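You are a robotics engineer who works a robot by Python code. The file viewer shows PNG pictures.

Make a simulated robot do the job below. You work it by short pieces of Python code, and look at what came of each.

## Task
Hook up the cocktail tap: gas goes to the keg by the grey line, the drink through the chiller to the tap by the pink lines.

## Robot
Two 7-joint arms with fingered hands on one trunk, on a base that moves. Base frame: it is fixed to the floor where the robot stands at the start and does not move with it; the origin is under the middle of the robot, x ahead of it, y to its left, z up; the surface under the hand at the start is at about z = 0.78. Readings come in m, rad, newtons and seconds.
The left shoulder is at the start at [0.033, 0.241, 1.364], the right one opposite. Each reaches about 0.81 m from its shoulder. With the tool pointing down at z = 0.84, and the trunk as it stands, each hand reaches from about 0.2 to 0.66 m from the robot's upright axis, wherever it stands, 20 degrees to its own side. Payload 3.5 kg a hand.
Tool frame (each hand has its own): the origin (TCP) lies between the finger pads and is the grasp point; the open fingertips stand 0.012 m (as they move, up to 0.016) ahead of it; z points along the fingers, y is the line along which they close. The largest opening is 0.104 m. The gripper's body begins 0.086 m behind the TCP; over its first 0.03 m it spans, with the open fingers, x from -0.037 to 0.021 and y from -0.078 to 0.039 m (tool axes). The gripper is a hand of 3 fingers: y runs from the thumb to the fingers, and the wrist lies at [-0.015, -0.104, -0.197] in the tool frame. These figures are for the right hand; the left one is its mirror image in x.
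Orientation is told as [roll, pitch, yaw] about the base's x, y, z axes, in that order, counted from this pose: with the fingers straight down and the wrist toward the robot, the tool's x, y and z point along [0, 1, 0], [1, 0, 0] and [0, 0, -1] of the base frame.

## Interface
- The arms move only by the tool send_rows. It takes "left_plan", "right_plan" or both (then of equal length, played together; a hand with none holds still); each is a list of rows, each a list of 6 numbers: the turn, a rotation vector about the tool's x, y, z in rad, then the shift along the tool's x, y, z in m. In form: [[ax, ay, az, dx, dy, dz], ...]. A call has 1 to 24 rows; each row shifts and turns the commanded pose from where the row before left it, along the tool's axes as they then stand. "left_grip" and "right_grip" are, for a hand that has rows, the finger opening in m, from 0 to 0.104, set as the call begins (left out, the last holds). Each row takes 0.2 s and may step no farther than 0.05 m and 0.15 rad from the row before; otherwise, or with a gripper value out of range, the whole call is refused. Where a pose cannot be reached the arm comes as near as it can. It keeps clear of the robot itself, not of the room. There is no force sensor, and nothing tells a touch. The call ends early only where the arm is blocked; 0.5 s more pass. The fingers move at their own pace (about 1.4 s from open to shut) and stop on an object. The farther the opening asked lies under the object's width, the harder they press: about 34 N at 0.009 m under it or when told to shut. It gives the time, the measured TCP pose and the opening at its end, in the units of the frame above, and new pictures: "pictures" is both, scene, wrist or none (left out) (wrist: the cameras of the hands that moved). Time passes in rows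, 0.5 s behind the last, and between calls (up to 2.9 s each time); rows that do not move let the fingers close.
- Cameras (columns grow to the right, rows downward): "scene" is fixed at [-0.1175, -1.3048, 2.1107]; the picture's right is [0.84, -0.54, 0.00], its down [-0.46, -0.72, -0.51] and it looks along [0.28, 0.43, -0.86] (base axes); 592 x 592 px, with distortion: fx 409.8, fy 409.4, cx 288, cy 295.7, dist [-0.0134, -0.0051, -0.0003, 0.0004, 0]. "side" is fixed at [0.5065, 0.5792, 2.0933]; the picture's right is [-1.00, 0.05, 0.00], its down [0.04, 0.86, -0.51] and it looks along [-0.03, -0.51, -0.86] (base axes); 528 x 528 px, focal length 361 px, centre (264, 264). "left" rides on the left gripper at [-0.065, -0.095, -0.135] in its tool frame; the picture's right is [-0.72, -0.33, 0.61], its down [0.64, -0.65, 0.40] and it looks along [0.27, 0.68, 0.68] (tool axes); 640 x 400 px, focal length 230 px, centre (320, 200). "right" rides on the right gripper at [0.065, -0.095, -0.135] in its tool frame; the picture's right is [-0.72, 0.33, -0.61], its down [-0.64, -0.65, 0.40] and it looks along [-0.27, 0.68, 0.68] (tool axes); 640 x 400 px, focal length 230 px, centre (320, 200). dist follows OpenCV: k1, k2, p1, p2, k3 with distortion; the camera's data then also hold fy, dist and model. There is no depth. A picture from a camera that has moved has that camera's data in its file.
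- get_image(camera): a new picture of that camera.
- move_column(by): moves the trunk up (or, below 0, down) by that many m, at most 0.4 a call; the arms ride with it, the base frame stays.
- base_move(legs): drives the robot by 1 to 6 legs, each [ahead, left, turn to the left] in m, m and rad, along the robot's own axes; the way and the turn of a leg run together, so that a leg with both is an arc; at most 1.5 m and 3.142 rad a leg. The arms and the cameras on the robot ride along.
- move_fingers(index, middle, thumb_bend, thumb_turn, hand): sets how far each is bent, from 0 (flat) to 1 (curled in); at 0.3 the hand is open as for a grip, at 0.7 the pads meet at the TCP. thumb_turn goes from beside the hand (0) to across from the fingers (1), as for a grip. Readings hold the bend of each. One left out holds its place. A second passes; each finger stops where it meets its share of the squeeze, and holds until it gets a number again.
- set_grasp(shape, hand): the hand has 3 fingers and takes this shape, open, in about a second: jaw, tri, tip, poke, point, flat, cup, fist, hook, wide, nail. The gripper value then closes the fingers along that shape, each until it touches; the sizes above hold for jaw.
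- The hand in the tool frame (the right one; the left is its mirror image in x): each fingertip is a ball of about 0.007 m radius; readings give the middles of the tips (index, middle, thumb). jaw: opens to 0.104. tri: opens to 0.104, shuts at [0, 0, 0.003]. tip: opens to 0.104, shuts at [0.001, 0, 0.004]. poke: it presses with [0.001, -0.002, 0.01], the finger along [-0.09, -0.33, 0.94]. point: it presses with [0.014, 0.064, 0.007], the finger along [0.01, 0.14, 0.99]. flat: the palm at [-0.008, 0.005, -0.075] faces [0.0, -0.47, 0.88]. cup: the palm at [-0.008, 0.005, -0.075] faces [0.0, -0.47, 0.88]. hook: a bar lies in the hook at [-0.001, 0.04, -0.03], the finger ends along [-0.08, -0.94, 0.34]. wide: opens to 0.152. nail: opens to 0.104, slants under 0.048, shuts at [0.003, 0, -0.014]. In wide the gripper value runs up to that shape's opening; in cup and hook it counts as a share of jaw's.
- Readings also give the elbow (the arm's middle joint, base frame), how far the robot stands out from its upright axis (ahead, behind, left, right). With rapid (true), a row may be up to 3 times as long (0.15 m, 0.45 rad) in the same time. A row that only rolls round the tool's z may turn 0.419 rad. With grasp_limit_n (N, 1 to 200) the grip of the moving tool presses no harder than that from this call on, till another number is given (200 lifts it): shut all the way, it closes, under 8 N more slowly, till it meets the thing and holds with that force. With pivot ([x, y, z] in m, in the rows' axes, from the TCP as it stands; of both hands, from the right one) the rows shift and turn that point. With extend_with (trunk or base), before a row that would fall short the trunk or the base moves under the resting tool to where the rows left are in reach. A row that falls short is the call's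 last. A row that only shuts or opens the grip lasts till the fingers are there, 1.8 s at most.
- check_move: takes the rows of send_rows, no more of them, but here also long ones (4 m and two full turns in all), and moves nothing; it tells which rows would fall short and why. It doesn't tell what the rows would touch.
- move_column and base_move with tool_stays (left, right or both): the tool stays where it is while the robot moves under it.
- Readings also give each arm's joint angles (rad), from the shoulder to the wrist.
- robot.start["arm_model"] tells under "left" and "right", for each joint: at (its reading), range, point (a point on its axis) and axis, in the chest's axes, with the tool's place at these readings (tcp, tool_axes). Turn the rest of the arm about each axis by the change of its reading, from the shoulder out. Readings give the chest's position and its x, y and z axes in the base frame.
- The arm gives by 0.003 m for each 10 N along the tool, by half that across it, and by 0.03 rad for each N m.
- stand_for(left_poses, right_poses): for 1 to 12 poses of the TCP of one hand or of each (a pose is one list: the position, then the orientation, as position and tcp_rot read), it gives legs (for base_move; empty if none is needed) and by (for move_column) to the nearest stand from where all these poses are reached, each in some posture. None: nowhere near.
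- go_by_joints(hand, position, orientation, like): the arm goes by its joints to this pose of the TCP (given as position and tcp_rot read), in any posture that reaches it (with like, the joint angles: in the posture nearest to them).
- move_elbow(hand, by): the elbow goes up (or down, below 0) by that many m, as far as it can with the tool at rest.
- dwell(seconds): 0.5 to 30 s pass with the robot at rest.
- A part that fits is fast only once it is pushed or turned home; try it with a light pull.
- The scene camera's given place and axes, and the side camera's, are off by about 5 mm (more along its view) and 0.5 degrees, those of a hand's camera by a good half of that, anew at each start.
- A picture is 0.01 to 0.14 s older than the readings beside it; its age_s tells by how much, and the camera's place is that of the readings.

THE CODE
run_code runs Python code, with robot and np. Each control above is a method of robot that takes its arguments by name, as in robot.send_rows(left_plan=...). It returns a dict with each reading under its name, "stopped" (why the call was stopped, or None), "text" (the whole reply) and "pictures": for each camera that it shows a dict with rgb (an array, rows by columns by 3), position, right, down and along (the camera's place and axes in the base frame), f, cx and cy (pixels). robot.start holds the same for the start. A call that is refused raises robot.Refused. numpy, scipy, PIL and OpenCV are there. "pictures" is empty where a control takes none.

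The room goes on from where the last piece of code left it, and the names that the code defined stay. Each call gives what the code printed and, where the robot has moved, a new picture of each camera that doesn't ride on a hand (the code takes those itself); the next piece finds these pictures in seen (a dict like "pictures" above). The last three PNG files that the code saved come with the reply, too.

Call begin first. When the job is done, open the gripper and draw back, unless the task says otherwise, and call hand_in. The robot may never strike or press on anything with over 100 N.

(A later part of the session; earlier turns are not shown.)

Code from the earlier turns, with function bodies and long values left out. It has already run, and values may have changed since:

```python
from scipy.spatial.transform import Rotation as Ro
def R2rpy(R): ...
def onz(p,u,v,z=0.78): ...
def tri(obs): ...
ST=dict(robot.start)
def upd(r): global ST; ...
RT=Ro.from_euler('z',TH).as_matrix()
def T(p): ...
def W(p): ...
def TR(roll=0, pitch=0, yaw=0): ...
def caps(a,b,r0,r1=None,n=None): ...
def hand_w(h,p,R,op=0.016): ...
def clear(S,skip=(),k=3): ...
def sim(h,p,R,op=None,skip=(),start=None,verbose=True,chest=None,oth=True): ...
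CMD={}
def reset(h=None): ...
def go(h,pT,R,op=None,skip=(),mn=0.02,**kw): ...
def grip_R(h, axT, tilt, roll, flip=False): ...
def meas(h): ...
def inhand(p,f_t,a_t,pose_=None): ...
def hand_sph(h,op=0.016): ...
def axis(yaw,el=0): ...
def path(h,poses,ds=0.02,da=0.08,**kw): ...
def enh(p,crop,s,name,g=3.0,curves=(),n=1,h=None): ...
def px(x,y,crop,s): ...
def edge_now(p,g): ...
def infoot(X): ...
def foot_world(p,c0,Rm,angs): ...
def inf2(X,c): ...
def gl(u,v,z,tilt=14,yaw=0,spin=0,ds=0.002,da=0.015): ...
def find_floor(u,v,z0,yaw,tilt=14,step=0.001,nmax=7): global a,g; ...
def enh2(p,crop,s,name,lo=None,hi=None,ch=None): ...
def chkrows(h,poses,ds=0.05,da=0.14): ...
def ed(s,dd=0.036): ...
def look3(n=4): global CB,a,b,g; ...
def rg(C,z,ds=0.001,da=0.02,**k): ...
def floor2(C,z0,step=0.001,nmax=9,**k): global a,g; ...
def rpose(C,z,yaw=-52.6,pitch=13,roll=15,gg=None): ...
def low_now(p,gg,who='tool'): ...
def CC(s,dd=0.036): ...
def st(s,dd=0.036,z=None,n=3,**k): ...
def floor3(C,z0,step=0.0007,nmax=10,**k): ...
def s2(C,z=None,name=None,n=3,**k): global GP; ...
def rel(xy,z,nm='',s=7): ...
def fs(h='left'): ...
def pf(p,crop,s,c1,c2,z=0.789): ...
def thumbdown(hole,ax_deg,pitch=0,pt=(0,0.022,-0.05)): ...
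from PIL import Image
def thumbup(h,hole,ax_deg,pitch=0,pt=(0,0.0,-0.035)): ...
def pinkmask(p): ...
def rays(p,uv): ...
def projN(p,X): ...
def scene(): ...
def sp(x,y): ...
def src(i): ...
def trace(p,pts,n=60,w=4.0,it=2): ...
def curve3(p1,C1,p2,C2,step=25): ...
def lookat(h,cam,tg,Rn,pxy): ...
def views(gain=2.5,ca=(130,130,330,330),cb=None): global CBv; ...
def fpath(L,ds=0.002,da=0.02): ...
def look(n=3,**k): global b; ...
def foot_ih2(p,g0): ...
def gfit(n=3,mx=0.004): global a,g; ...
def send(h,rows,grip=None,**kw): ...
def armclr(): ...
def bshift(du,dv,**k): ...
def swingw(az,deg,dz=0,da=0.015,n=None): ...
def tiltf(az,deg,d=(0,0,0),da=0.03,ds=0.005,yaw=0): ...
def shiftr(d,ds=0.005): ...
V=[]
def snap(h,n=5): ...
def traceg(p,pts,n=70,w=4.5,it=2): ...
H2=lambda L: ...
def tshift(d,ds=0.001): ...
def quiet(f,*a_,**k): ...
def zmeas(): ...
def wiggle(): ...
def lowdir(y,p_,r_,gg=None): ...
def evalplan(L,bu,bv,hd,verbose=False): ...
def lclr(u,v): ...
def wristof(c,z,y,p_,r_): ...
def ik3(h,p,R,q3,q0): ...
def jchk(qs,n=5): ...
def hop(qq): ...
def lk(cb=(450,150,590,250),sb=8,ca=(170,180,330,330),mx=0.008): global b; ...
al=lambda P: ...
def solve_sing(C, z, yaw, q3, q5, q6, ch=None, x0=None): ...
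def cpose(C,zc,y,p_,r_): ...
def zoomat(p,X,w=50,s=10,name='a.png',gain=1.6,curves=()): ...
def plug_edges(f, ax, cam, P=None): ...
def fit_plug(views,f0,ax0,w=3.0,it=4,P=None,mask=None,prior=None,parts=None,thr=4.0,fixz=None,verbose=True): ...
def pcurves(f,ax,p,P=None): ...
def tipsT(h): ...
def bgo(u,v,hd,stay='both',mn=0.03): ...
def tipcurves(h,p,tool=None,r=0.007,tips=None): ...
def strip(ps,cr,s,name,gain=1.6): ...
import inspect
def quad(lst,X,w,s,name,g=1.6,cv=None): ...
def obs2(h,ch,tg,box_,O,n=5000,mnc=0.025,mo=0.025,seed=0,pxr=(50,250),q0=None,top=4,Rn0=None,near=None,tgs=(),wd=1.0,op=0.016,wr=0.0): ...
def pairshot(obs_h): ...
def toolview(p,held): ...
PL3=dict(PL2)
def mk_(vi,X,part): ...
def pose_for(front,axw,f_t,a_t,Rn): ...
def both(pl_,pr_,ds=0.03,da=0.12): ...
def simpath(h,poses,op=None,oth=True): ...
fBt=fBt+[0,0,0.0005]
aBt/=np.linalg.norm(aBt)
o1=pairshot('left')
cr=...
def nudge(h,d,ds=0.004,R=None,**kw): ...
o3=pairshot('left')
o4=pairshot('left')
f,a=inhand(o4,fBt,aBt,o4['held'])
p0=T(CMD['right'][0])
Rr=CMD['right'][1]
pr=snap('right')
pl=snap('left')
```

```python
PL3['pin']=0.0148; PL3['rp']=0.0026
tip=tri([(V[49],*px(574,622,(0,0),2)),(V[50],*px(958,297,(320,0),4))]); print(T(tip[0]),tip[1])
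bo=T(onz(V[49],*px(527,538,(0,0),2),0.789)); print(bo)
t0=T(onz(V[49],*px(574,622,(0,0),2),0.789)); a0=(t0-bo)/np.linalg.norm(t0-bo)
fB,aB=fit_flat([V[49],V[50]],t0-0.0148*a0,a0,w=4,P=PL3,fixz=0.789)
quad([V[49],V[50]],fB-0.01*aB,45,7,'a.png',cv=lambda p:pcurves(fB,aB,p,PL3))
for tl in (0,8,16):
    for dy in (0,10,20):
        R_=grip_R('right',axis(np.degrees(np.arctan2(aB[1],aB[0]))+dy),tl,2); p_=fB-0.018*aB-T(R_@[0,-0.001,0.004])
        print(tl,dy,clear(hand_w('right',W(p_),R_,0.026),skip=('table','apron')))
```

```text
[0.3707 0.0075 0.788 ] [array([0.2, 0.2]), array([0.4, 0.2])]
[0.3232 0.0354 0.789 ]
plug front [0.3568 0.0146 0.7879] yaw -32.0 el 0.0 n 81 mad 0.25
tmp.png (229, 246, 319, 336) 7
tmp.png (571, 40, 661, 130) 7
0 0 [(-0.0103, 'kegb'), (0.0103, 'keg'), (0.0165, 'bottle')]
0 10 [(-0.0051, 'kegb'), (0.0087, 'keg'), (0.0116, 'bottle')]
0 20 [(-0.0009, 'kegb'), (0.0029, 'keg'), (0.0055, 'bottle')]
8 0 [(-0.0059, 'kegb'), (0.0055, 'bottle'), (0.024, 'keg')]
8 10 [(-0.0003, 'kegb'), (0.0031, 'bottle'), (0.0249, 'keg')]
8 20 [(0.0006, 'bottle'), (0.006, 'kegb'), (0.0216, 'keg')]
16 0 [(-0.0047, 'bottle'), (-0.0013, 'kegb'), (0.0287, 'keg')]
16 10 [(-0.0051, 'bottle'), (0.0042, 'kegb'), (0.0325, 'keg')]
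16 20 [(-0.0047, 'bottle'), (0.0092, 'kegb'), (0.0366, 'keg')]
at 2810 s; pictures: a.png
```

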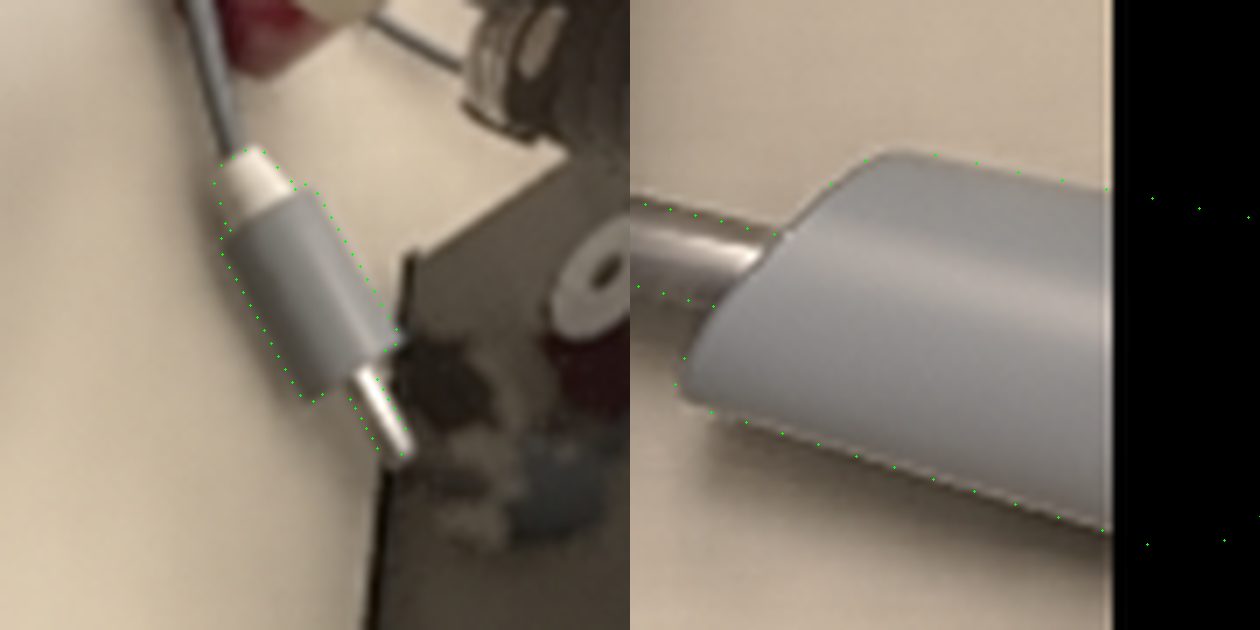

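```python
s_=inspect.getsource(fit_plug).replace('def fit_plug','def fit_own').replace('a_=ax+x[3]*e1+x[4]*e2; return f+x[:3]','a_=ax+x[4]*e2; return f+x[:3]*[1,0,1]')
exec(s_)
PL3['rb']=0.0087
def ownfit(p,h,y=-0.0025,z0=0.005,tl=0.0,dg=0.016,name=None):
    sg=1 if h=='left' else -1; tv=toolview(p,p['tc'])
    def m(vi,X,part): return part in('pin','tip','front') or (part=='bar' and (sg*X[0]>0.004 or (X[2]>0.007 and sg*X[0]>-0.006)))
    f,a=fit_own([tv],[sg*dg,y,z0+dg*np.sin(tl)],[sg*np.cos(tl),0,np.sin(tl)],w=2.5,P=PL3,mask=m,it=5,verbose=False,thr=3)
    zm=f[2]-a[2]*f[0]/a[0]; print(h,'front x %.4f  z at thumb %.4f  tilt %.1f'%(f[0],zm,np.degrees(np.arcsin(a[2]))))
    return f,a,tv
out=[]
for p,h in ((V[27],'left'),(V[50],'left'),(V[36],'right'),(V[37],'right'),(V[42],'right'),(o1['own'],'right')):
    f,a,tv=ownfit(p,h,tl=0.0 if h=='left' else 0.12); out.append((f,a,tv))
ims=[]
for f,a,tv in out:
    zoomat(tv,f-0.025*a,30,7,'tmp.png',1.7,pcurves(f,a,tv,PL3)); ims.append(np.array(Image.open('tmp.png')))
Image.fromarray(np.vstack([np.hstack(ims[:3]),np.hstack(ims[3:])])).save('a.png'); import os; os.remove('tmp.png')
```

```text
left front x 0.0179  z at thumb 0.0015  tilt -2.4
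left front x 0.0157  z at thumb 0.0015  tilt -5.2
right front x -0.0159  z at thumb 0.0050  tilt 2.7
right front x -0.0156  z at thumb 0.0046  tilt 3.6
right front x -0.0164  z at thumb 0.0064  tilt 9.5
right front x -0.0167  z at thumb 0.0062  tilt 5.5
tmp.png (308, 212, 368, 272) 7
tmp.png (310, 210, 370, 270) 7
tmp.png (266, 213, 326, 273) 7
tmp.png (267, 213, 327, 273) 7
tmp.png (267, 214, 327, 274) 7
tmp.png (267, 214, 327, 274) 7
at 2810 s; pictures: a.png
```

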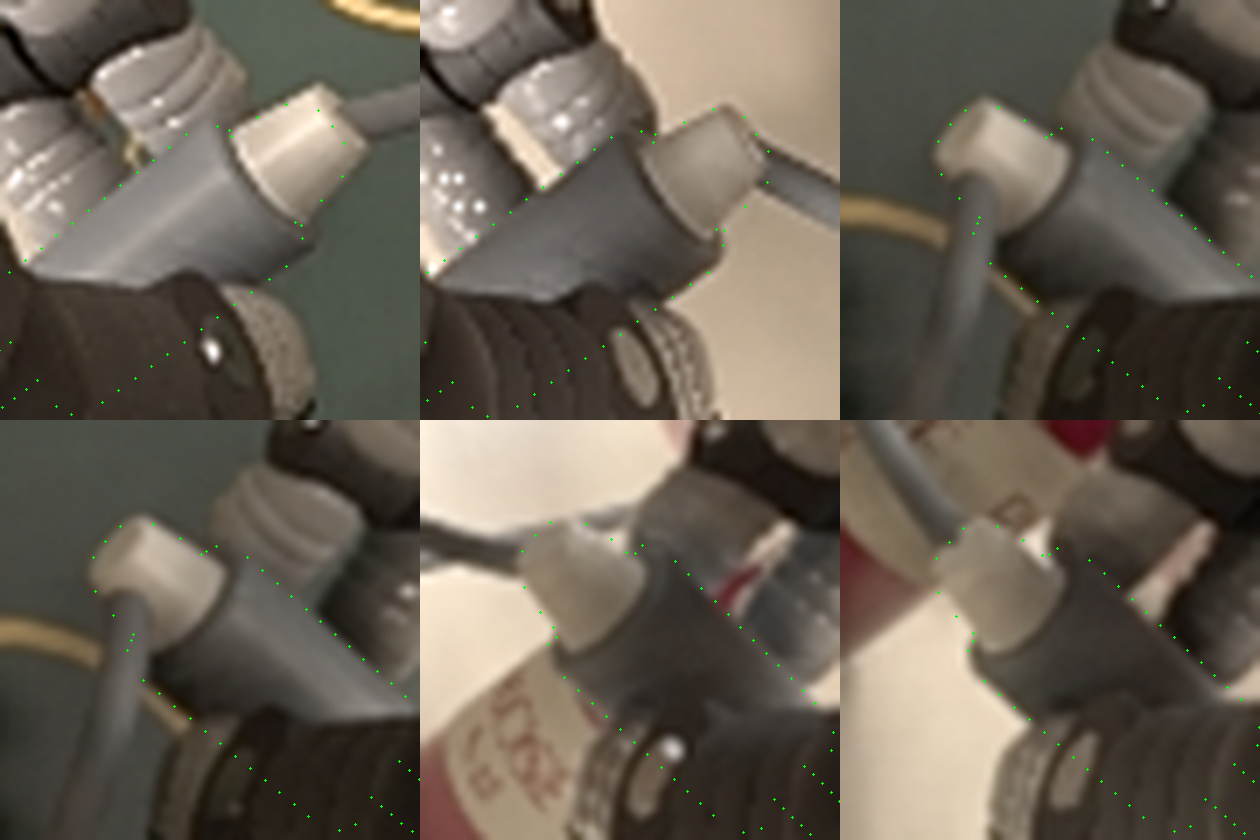

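```python
upd(robot.set_grasp(shape='point',hand='right')); reset(); fs('right')
tipP=np.array(ST['right_fingertips'][0]); print(tipP)
Rs=grip_R('right',axis(-35),10,8)
nB=np.array([-aB[1],aB[0],0]); s0=fB-0.020*aB+0.021*nB; s0[2]=0.791; print(s0)
def pt_sph(p,R):
    a=np.array(ST['right_fingertips']); S=[caps(a[0],np.array([0.012,0.045,-0.075]),0.010),caps(a[1],np.array([-0.012,0.035,-0.06]),0.012),caps(a[2],np.array([0,-0.04,-0.07]),0.014)]
    S=np.vstack(S); H=hand_sph('right',0.016); S=np.vstack([S,H[H[:,2]<-0.07]])
    return np.hstack([S[:,:3]@R.T+W(p),S[:,3:]])
ps=s0-T(Rs@tipP)
for d in ([0,0,0.06],[0,0,0.03],[0,0,0],[-0.034,-0.054,0]): print(clear(pt_sph(ps+d,Rs),k=4))
print(ps, np.degrees(R2rpy(RT.T@Rs)))
print(sim('right',W(ps+[0,0,0.07]),Rs))
```

```text
point 0.0 [0.28, 0.96, 1.0, 0.61] [[0.0138, 0.064, -0.0011], [-0.0095, -0.0082, -0.0523], [0.0182, 0.0347, -0.0284]]
[ 0.0138  0.064  -0.0011]
[0.3509 0.043  0.791 ]
[(0.0131, 'kegb'), (0.0274, 'bottle'), (0.0297, 'keg'), (0.061, 'table')]
[(0.0131, 'kegb'), (0.0274, 'bottle'), (0.0297, 'keg'), (0.031, 'table')]
[(0.001, 'table'), (0.0131, 'kegb'), (0.024, 'apron'), (0.0274, 'bottle')]
[(0.001, 'table'), (0.024, 'apron'), (0.0471, 'kegb'), (0.0538, 'keg')]
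[ 0.3258 -0.0169  0.7834] [-10.  -8.  55.]
sim right ikerr 0.0001 [(0.0181, 'h:kegb'), (0.0245, 'h:keg'), (0.0427, 'h:bottle'), (0.0716, 'a:spout')] other 0.074 q [ 0.24  0.3  -0.65  1.95  0.38 -1.08 -0.29]
(np.float64(6.0008636954845996e-05), 0.0181, 0.07352041809266693, array([ 0.2434,  0.2968, -0.6543,  1.9518,  0.3834, -1.0771, -0.2898]))
at 2812 s; pictures: scene, side
```

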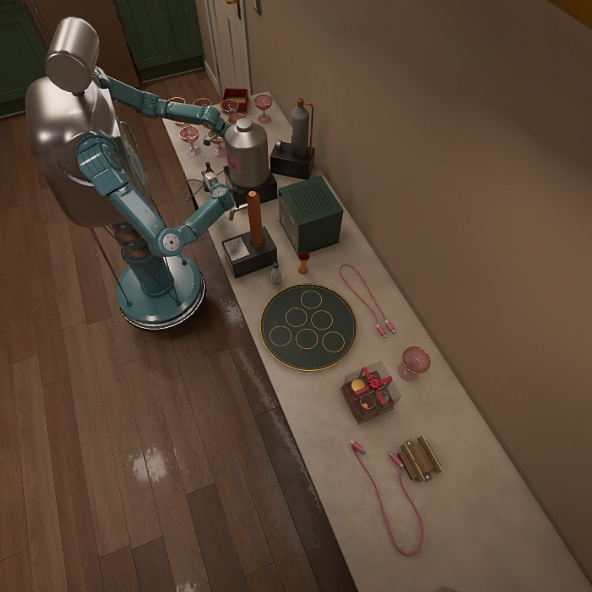

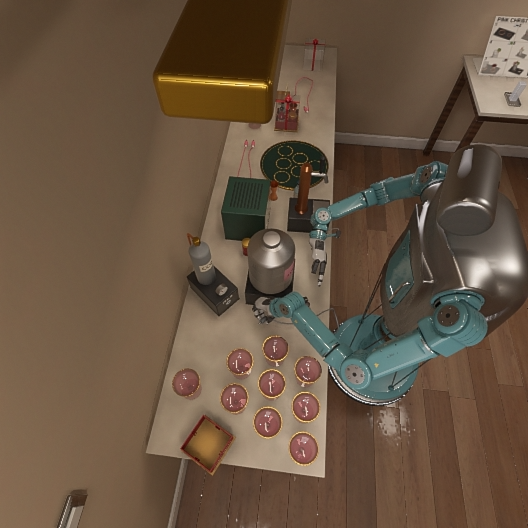

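```python
path('right',[(ps+[-0.01,-0.02,0.085],Rs),(ps+[0,0,0.06],Rs),(ps+[0,0,0.02],Rs)],ds=0.015)
a=snap('right'); 
path('right',[(ps+[0,0,0.001],Rs)],ds=0.005)
b=snap('right')
dS=np.array([-0.034,-0.054,0])
path('right',[(ps+[0,0,0.001]+dS*0.55,Rs)],ds=0.005)
c=snap('right')
strip([a,b,c],(150,120,400,370),2.5,'a.png'); enh(snap('left'),(320,0,640,260),3,'b.png',g=1.5)
```

```text
right T [ 0.3283 -0.0171  0.8043] err mm [ 2.5 -0.2  0.9] rot [ 4.  1. -3.] q [0.288, 0.367, -0.785, 1.799, 0.384, -0.871, -0.209]
51 right [ 0.1872 -0.0583  0.9154]
right T [ 0.3259 -0.0166  0.7834] err mm [ 0.1  0.3 -1. ] rot [ 4.  1. -3.] q [0.278, 0.356, -0.796, 1.735, 0.379, -0.806, -0.227]
52 right [ 0.1885 -0.0595  0.8962]
right T [ 0.3078 -0.046   0.7835] err mm [ 0.7  0.7 -0.9] rot [ 4.  1. -3.] q [0.213, 0.457, -0.775, 1.826, 0.407, -0.784, -0.225]
53 right [ 0.1675 -0.0867  0.8947]
54 left [0.3466 0.1141 0.9642]
at 2821 s; pictures: scene, side, a.png, b.png
```

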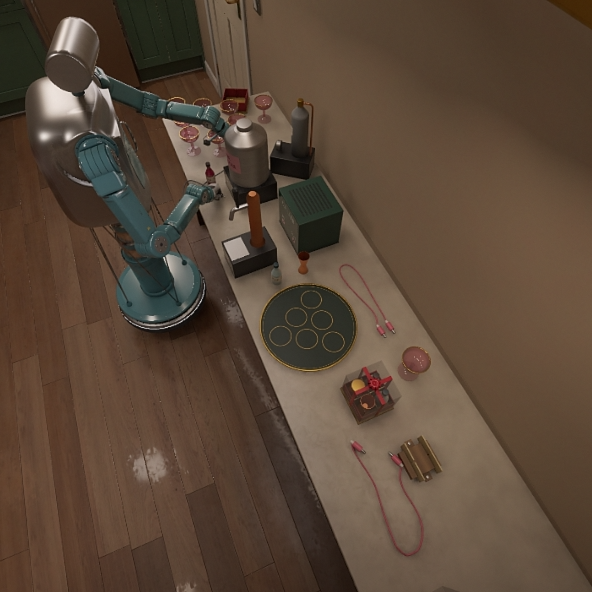

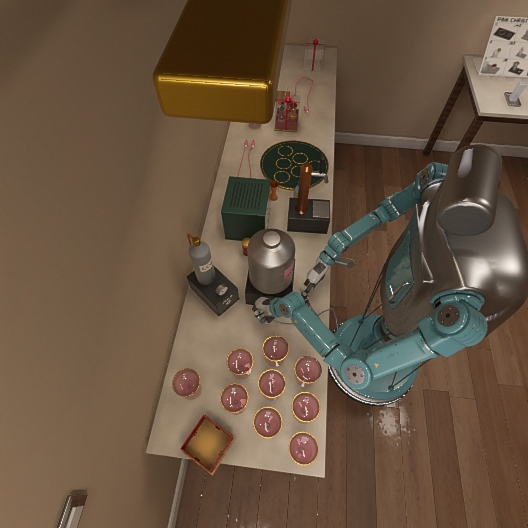

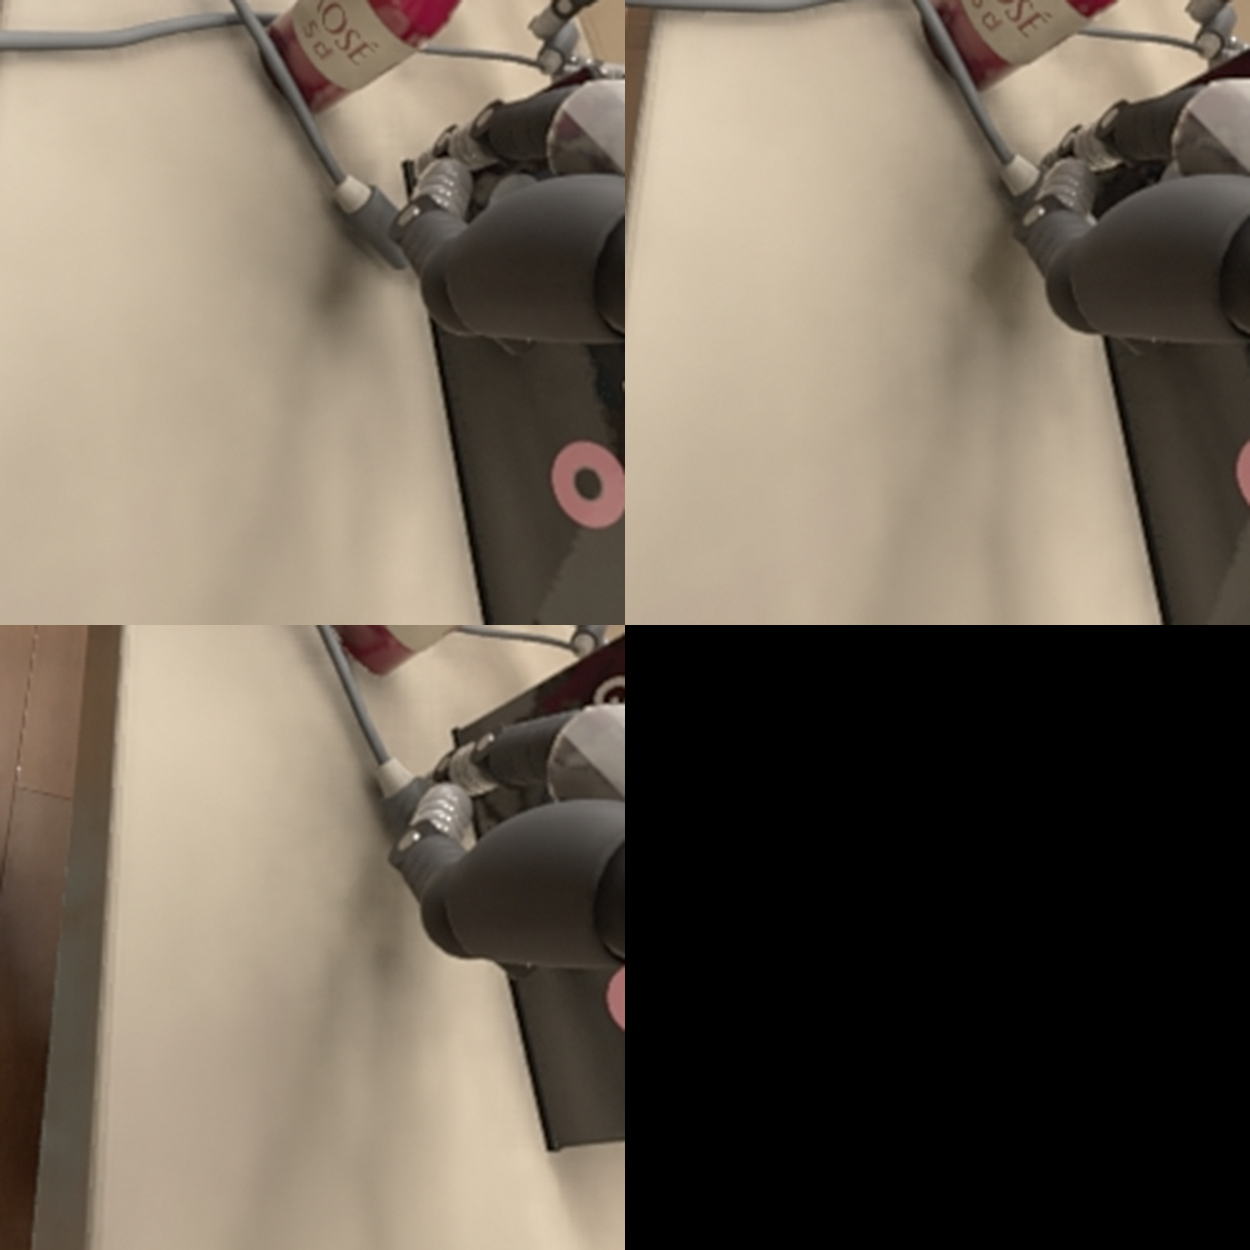

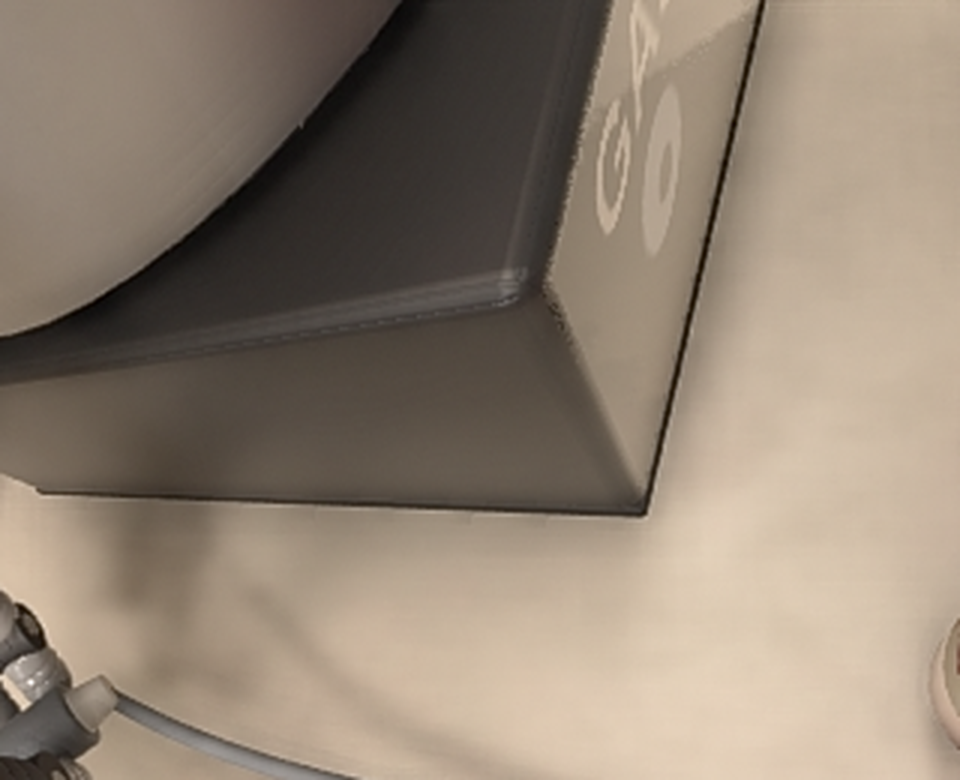

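```python
dS2=np.array([-0.042,-0.05,0])
path('right',[(ps+[0,0,0.001]+dS2,Rs)],ds=0.005)
path('right',[(ps+dS2+[0.002,0.003,0.025],Rs),(ps+dS2+[0.0,0.0,0.06],Rs)],ds=0.008)
upd(robot.set_grasp(shape='tri',hand='right')); reset(); send('right',[[0]*6],grip=0.028,grasp_limit_n=3)
v1=snap('right')
go('right',[0.315,0.005,0.86],TR(-5,-15,80),mn=0.015)
v2=snap('right')
strip([v1,v2],(150,120,400,370),2.5,'a.png')
```

```text
right T [ 0.2826 -0.0662  0.7859] err mm [-1.1  0.8  1.5] rot [ 4.  1. -3.] q [0.141, 0.536, -0.754, 1.913, 0.403, -0.764, -0.211]
right T [ 0.2847 -0.0664  0.8427] err mm [ 0.9  0.5 -0.7] rot [ 4.  1. -3.] q [0.178, 0.567, -0.717, 2.093, 0.429, -0.944, -0.152]
55 right [ 0.1473 -0.1064  0.9541]
sim right ikerr 0.0000 [(0.0184, 'h:bottle'), (0.035, 'h:kegb'), (0.0398, 'h:keg'), (0.0532, 'h:table')] other 0.065 q [ 0.5   0.48 -0.84  1.77  1.12 -0.9  -0.75]
right T [0.3146 0.0044 0.861 ] err mm [-0.4 -0.6  1. ] fk [ 1.1 -1.9  3.4] rot [ 1. -2. -1.] open 0.0276
56 right [ 0.2154 -0.1087  0.9652]
at 2830 s; pictures: scene, side, a.png
```

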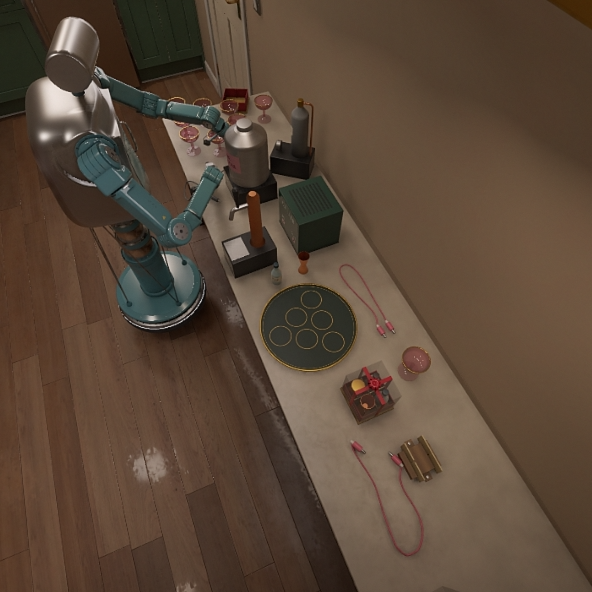

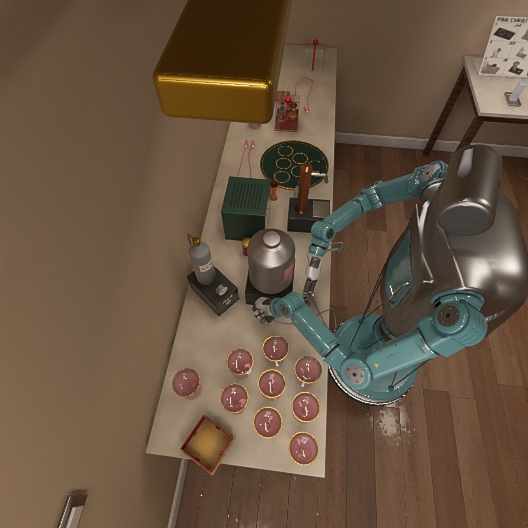

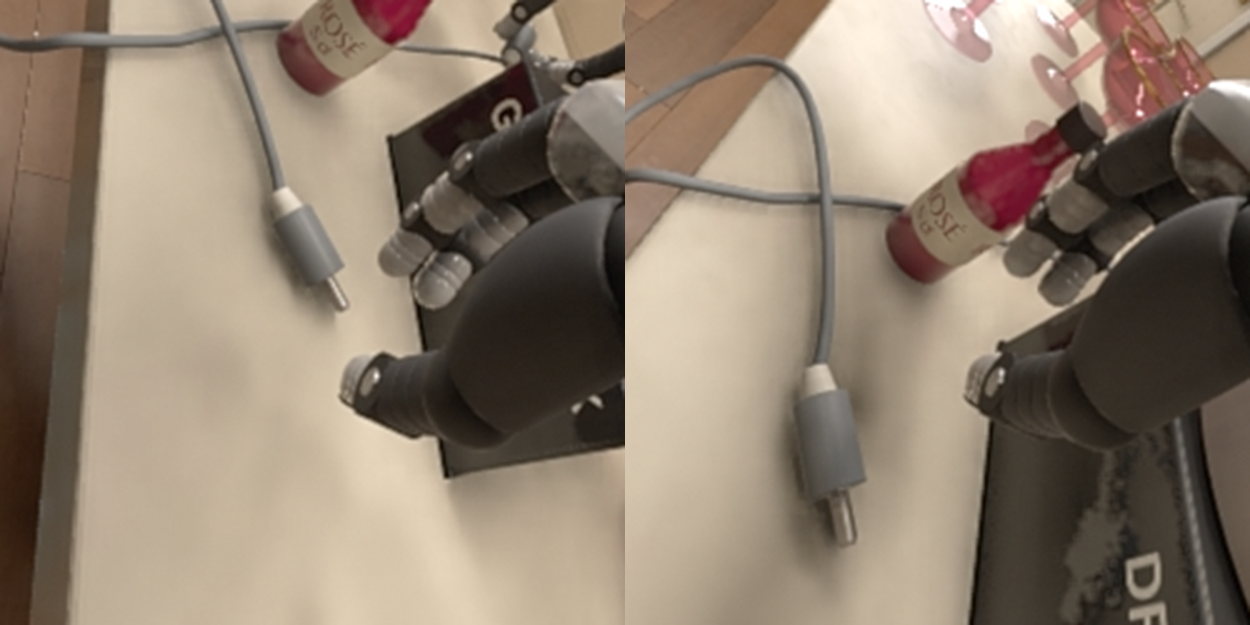

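```python
c_=(150,120,400,370)
t0=tri([(v1,*px(344,308,c_,2.5)),(v2,*px(848-625,544,c_,2.5))]); b0=tri([(v1,*px(280,190,c_,2.5)),(v2,*px(819-625,367,c_,2.5))]); print(T(t0[0]),t0[1],T(b0[0]),b0[1])
t0=T(t0[0]); a0=t0-T(b0[0]); a0[2]=0; a0/=np.linalg.norm(a0); t0[2]=0.7885
fB,aB=fit_flat([v1,v2],t0-0.0148*a0,a0,w=3,P=PL3)
fB,aB=fit_flat([v1,v2],fB,aB,w=2,P=PL3,fixz=0.7885)
quad([v1,v2],fB-0.012*aB,40,8,'a.png',cv=lambda p:pcurves(fB,aB,p,PL3))
RB=grip_R('right',aB,3,2); pB=fB-0.0175*aB-T(RB@[0,-0.001,0.004]); print(pB,np.degrees(R2rpy(RT.T@RB)))
print(simpath('right',[(pB+[0,0,0.04],RB),(pB,RB)])); print(clear(hand_w('right',W(pB),RB,0.028),k=5))
```

```text
[ 0.3153 -0.0442  0.7889] [array([-0. ,  0.4]), array([ 0.2, -0.6])] [0.2875 0.0039 0.788 ] [array([-0.,  0.]), array([ 0., -0.])]
plug front [ 0.3071 -0.0318  0.789 ] yaw -58.1 el 0.0 n 101 mad 0.29
plug front [ 0.3073 -0.0317  0.7885] yaw -58.5 el 0.0 n 103 mad 0.32
tmp.png (234, 180, 314, 260) 8
tmp.png (191, 260, 271, 340) 8
[ 0.2988 -0.0162  0.7925] [-3.     -2.     31.4853]
sim right ikerr 0.0000 [(0.0208, 'h:bottle'), (0.025, 'h:kegb'), (0.0327, 'h:keg'), (0.0404, 'h:table')] other 0.071 q [ 0.18  0.23 -0.72  1.97  0.06 -1.23  0.21]
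sim right ikerr 0.0000 [(0.0004, 'h:table'), (0.0234, 'h:apron'), (0.025, 'h:kegb'), (0.0327, 'h:keg')] other 0.092 q [ 0.16  0.23 -0.73  1.85  0.03 -1.09  0.21]
(np.float64(4.1471937954332634e-05), 0.0004, 0.07052845271236377)
[(0.0004, 'table'), (0.0234, 'apron'), (0.0249, 'kegb'), (0.0326, 'keg'), (0.0436, 'bottle')]
at 2830 s; pictures: a.png
```

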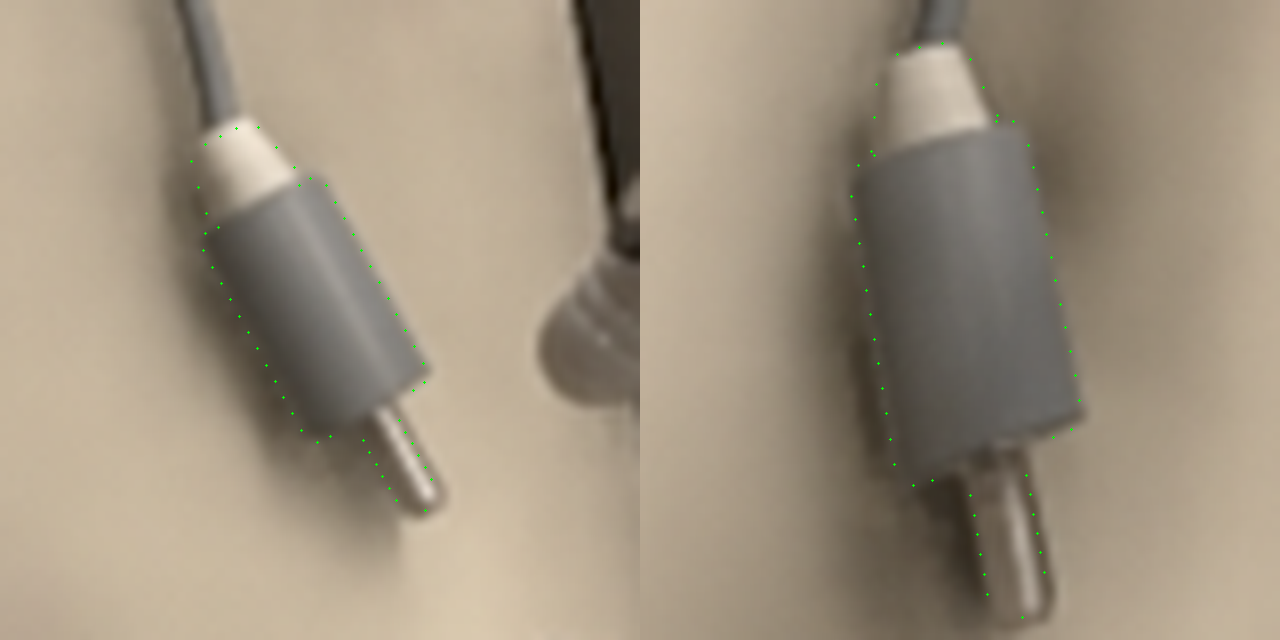

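```python
fB=fB+[0.0004,0.0003,0]; pB=fB-0.0178*aB-T(RB@[0,-0.002,0.004])
def settle(h,pT,R,dz=0.012,zadd=0.0):
    # come down from dz above; correct the command by the error measured there
    path(h,[(pT+[0,0,dz+0.012],R),(pT+[0,0,dz],R)],ds=0.012)
    t,Rm=meas(h); e=T(t)-(pT+[0,0,dz]); er=Ro.from_matrix(Rm@R.T).as_rotvec(); print(' e',(e*1000).round(1),(T(er)*1000).round(0))
    Rc=Ro.from_rotvec(-er).as_matrix()@R
    path(h,[(pT-e+[0,0,dz*0.6],Rc),(pT-e+[0,0,zadd],Rc)],ds=0.004)
    t,Rm=meas(h); print(' at',((T(t)-pT)*1000).round(1),'z',T(t)[2])
go('right',pB+[0,0,0.045],RB,mn=0.015)
settle('right',pB,RB)
v4=snap('right'); fs('right')
zoomat(v4,fB-0.02*aB,50,8,'a.png',1.6,pcurves(fB,aB,v4,PL3))
```

```text
sim right ikerr 0.0000 [(0.0206, 'h:bottle'), (0.0239, 'h:kegb'), (0.0318, 'h:keg'), (0.0679, 'a:keg')] other 0.070 q [ 0.19  0.23 -0.73  1.98  0.06 -1.25  0.21]
right T [ 0.2992 -0.0138  0.8379] err mm [-0.7  1.3  0.3] fk [ 0.7 -0.9  1.5] rot [-4.  7. -3.] open 0.0276
right T [ 0.2988 -0.0145  0.8042] err mm [-1.   0.5 -0.4] rot [-5.  6. -2.] q [0.208, 0.264, -0.782, 1.885, 0.052, -1.138, 0.271]
 e [-0.7 -0.7 -0.3] [-5.  6. -1.]
right T [ 0.3007 -0.0136  0.7951] err mm [0.1 0.8 2.2] rot [-6. -0. -1.] q [0.201, 0.26, -0.785, 1.847, 0.038, -1.086, 0.272]
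 at [1.3 1.2 1.7] z 0.7943150363262421
57 right [ 0.1744 -0.0038  0.9263]
tri 0.0275 [0.59, 0.59, 0.6, 1.0] [[0.0094, 0.0205, 0.0036], [-0.009, 0.0207, 0.0034], [0.0005, -0.0223, 0.0032]]
a.png (253, 200, 353, 300) 8
at 2835 s; pictures: scene, side, a.png
```

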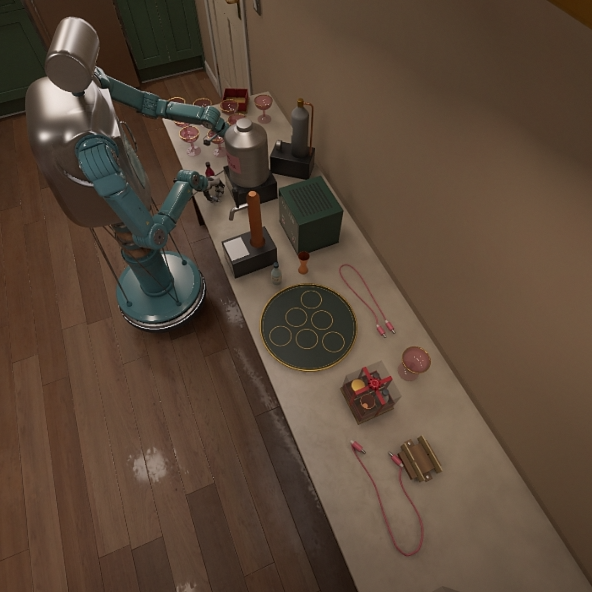

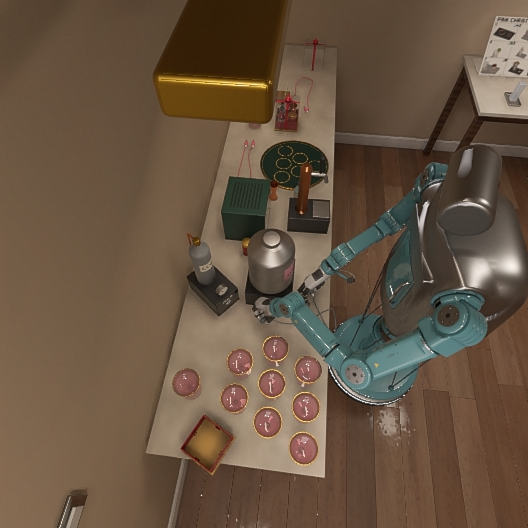

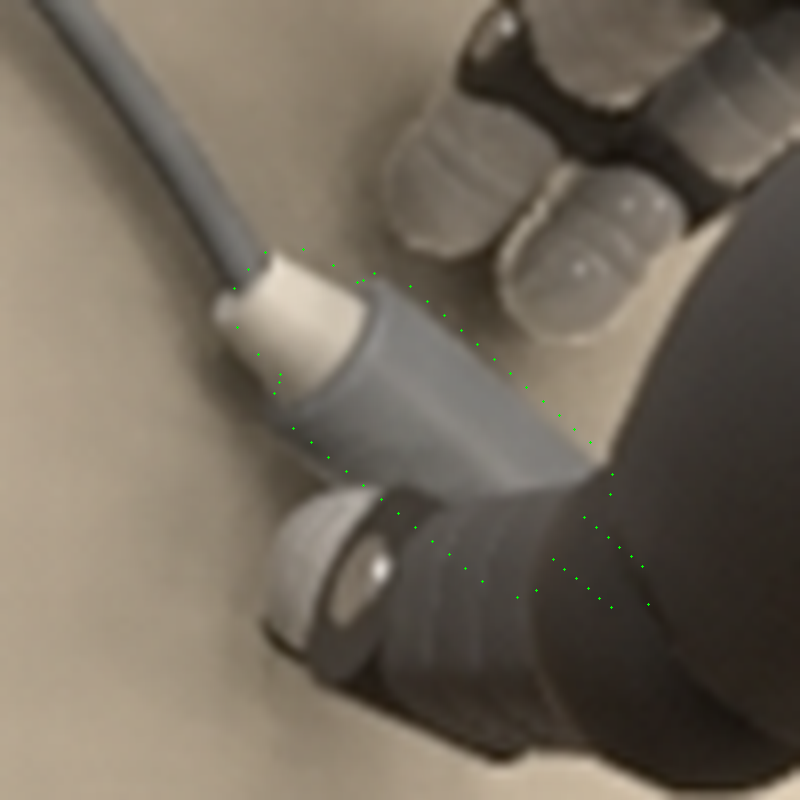

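```python
yd=T(RB[:,1]); yd[2]=0
nudge('right',-0.0025*yd+[0,0,-0.002])
t,Rm=meas('right'); print(((T(t)-pB)*1000).round(1),T(t)); fs('right')
send('right',[[0]*6],grip=0.0,grasp_limit_n=3); upd(robot.dwell(seconds=0.5)); fs('right')
v5=snap('right'); f,a,tv=ownfit(v5,'right',z0=0.004,tl=0.05,dg=0.0178); t,Rm=meas('right'); print(T(t))
zoomat(tv,f-0.025*a,40,10,'a.png',1.6,pcurves(f,a,tv,PL3))
```

```text
right T [ 0.2983 -0.0139  0.7917] err mm [-0.2  1.8  0.8] rot [-6. -0. -1.] q [0.194, 0.265, -0.785, 1.854, 0.035, -1.084, 0.274]
[-0.5  0.3 -0.2] [ 0.2994 -0.0148  0.7924]
tri 0.0281 [0.59, 0.59, 0.59, 1.0] [[0.0094, 0.0205, 0.0036], [-0.009, 0.0207, 0.0034], [-0.0003, -0.0202, 0.0031]]
tri 0.014 [0.67, 0.67, 0.62, 1.0] [[0.0097, 0.0115, 0.0036], [-0.0078, 0.012, 0.0042], [0.0004, -0.0173, 0.003]]
58 right [ 0.1722 -0.0063  0.9266]
right front x -0.0207  z at thumb 0.0052  tilt -0.1
[ 0.2981 -0.0165  0.7931]
a.png (261, 207, 341, 287) 10
at 2838 s; pictures: scene, side, a.png
```

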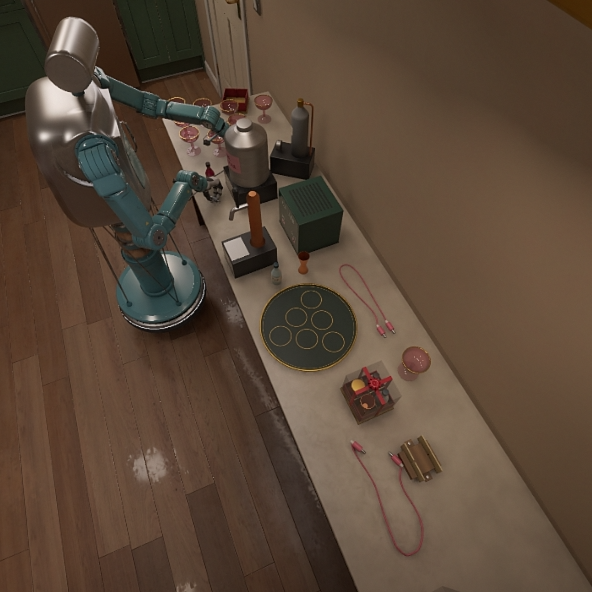

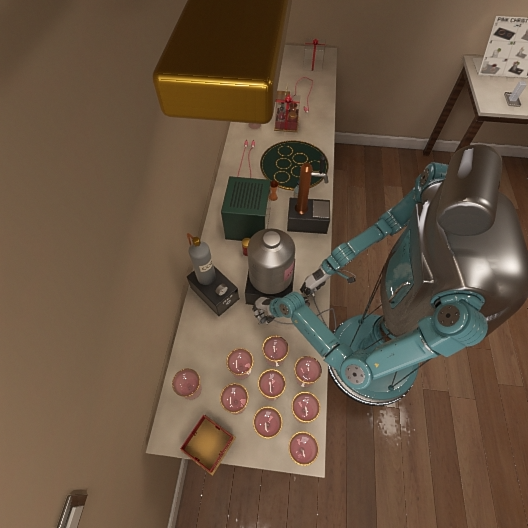

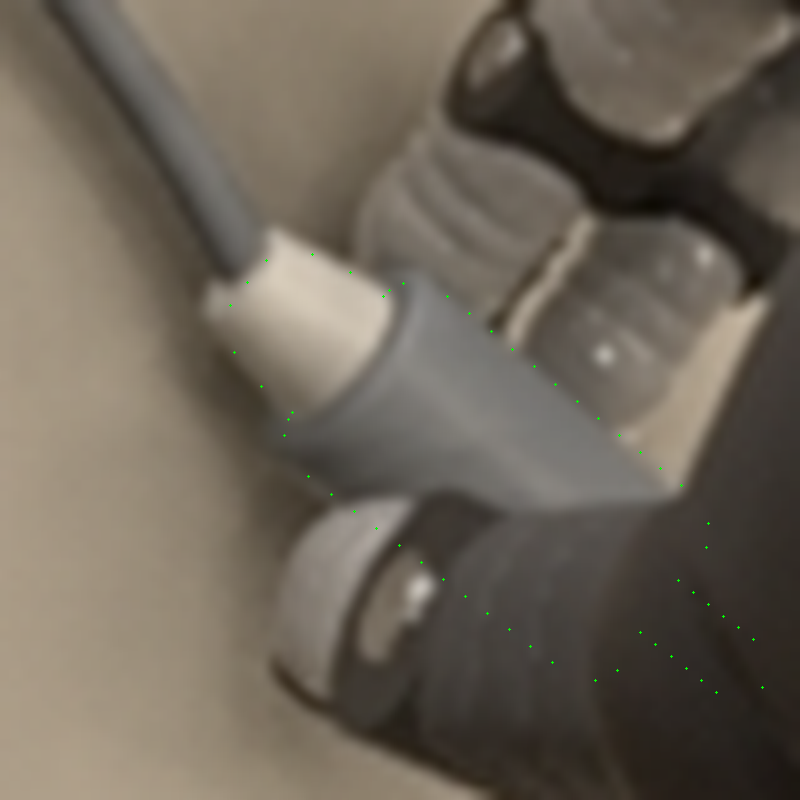

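```python
nudge('right',[0,0,-0.003],ds=0.0015)
t,Rm=meas('right'); print(T(t)); fs('right')
v6=snap('right'); f,a,tv=ownfit(v6,'right',z0=0.004,tl=0.05,dg=0.019)
nudge('right',[0,0,0.015],ds=0.004); fs('right')
v7=snap('right'); f,a,tv=ownfit(v7,'right',z0=0.004,tl=0.05,dg=0.019)
strip([v5,v6,v7,V[36]],(267,208,347,288),7,'a.png')
```

```text
right T [ 0.2975 -0.0161  0.7927] err mm [-1.  -0.4  4.8] rot [-6.  3.  0.] q [0.192, 0.265, -0.785, 1.854, 0.038, -1.086, 0.274]
[ 0.2977 -0.016   0.7929]
tri 0.0144 [0.67, 0.67, 0.62, 1.0] [[0.0097, 0.0115, 0.0036], [-0.0078, 0.012, 0.0042], [0.0004, -0.0173, 0.003]]
59 right [ 0.1721 -0.0066  0.9258]
right front x -0.0213  z at thumb 0.0054  tilt -1.2
right T [ 0.2974 -0.0164  0.805 ] err mm [-1.  -0.7  2.1] rot [-0. -2. -0.] q [0.197, 0.271, -0.778, 1.892, 0.051, -1.115, 0.271]
tri 0.0145 [0.67, 0.66, 0.62, 1.0] [[0.0097, 0.0115, 0.0036], [-0.0078, 0.012, 0.0042], [0.0, -0.0178, 0.0031]]
60 right [ 0.1711 -0.0077  0.9357]
right front x -0.0188  z at thumb 0.0048  tilt -0.4
at 2841 s; pictures: scene, side, a.png
```

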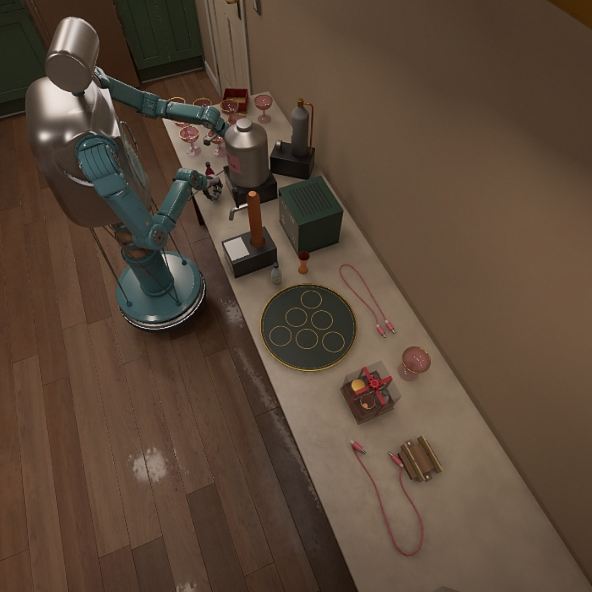

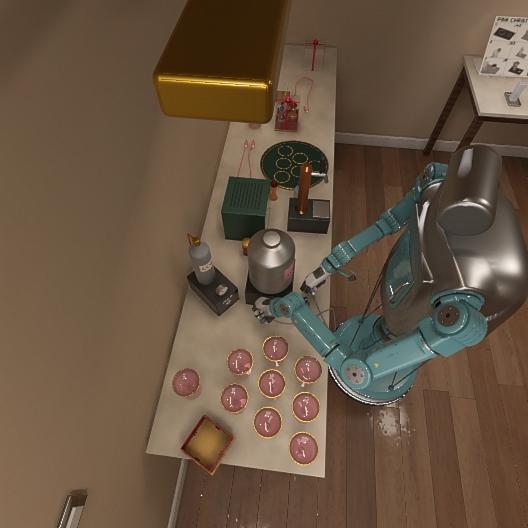

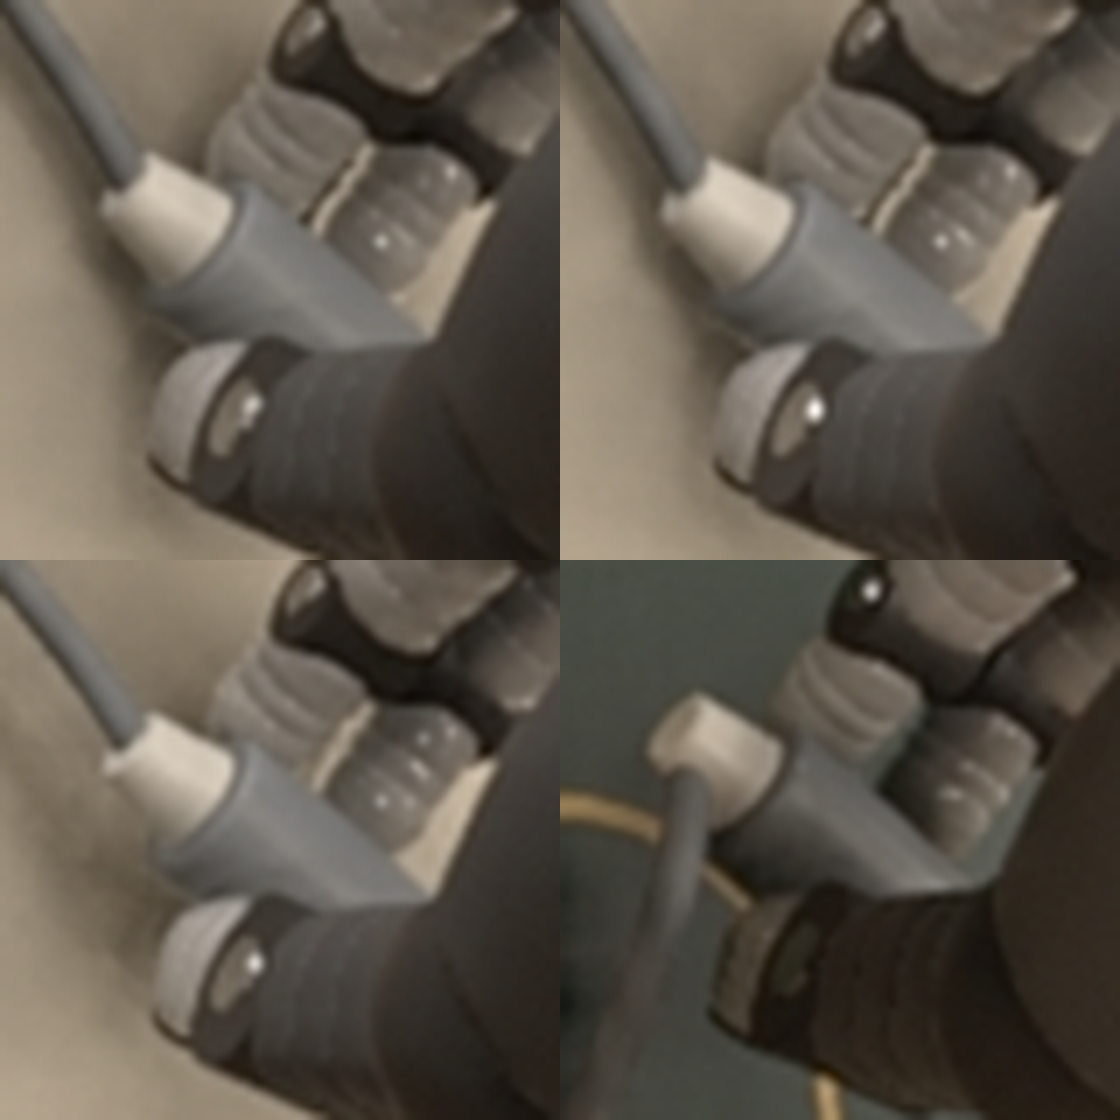

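```python
send('right',[[0]*6]*2,grip=0.0,grasp_limit_n=10); fs('right'); v8=snap('right')
upd(robot.dwell(seconds=8)); fs('right'); v9=snap('right')
for p in (v8,v9): ownfit(p,'right',z0=0.004,tl=0.0,dg=0.019)
strip([v7,v8,v9,toolview(V[50],V[50]['tc'])],(267,208,347,288),7,'a.png')
```

```text
tri 0.0118 [0.67, 0.67, 0.64, 1.0] [[0.0097, 0.0115, 0.0036], [-0.0082, 0.0103, 0.0042], [0.0003, -0.0166, 0.0032]]
61 right [ 0.1711 -0.0076  0.9356]
tri 0.0117 [0.67, 0.67, 0.64, 1.0] [[0.0079, 0.0113, 0.0038], [-0.0082, 0.0103, 0.0042], [-0.0004, -0.0169, 0.0035]]
62 right [ 0.1711 -0.0076  0.9356]
right front x -0.0202  z at thumb 0.0050  tilt 2.6
right front x -0.0191  z at thumb 0.0047  tilt -0.6
at 2851 s; pictures: scene, side, a.png
```

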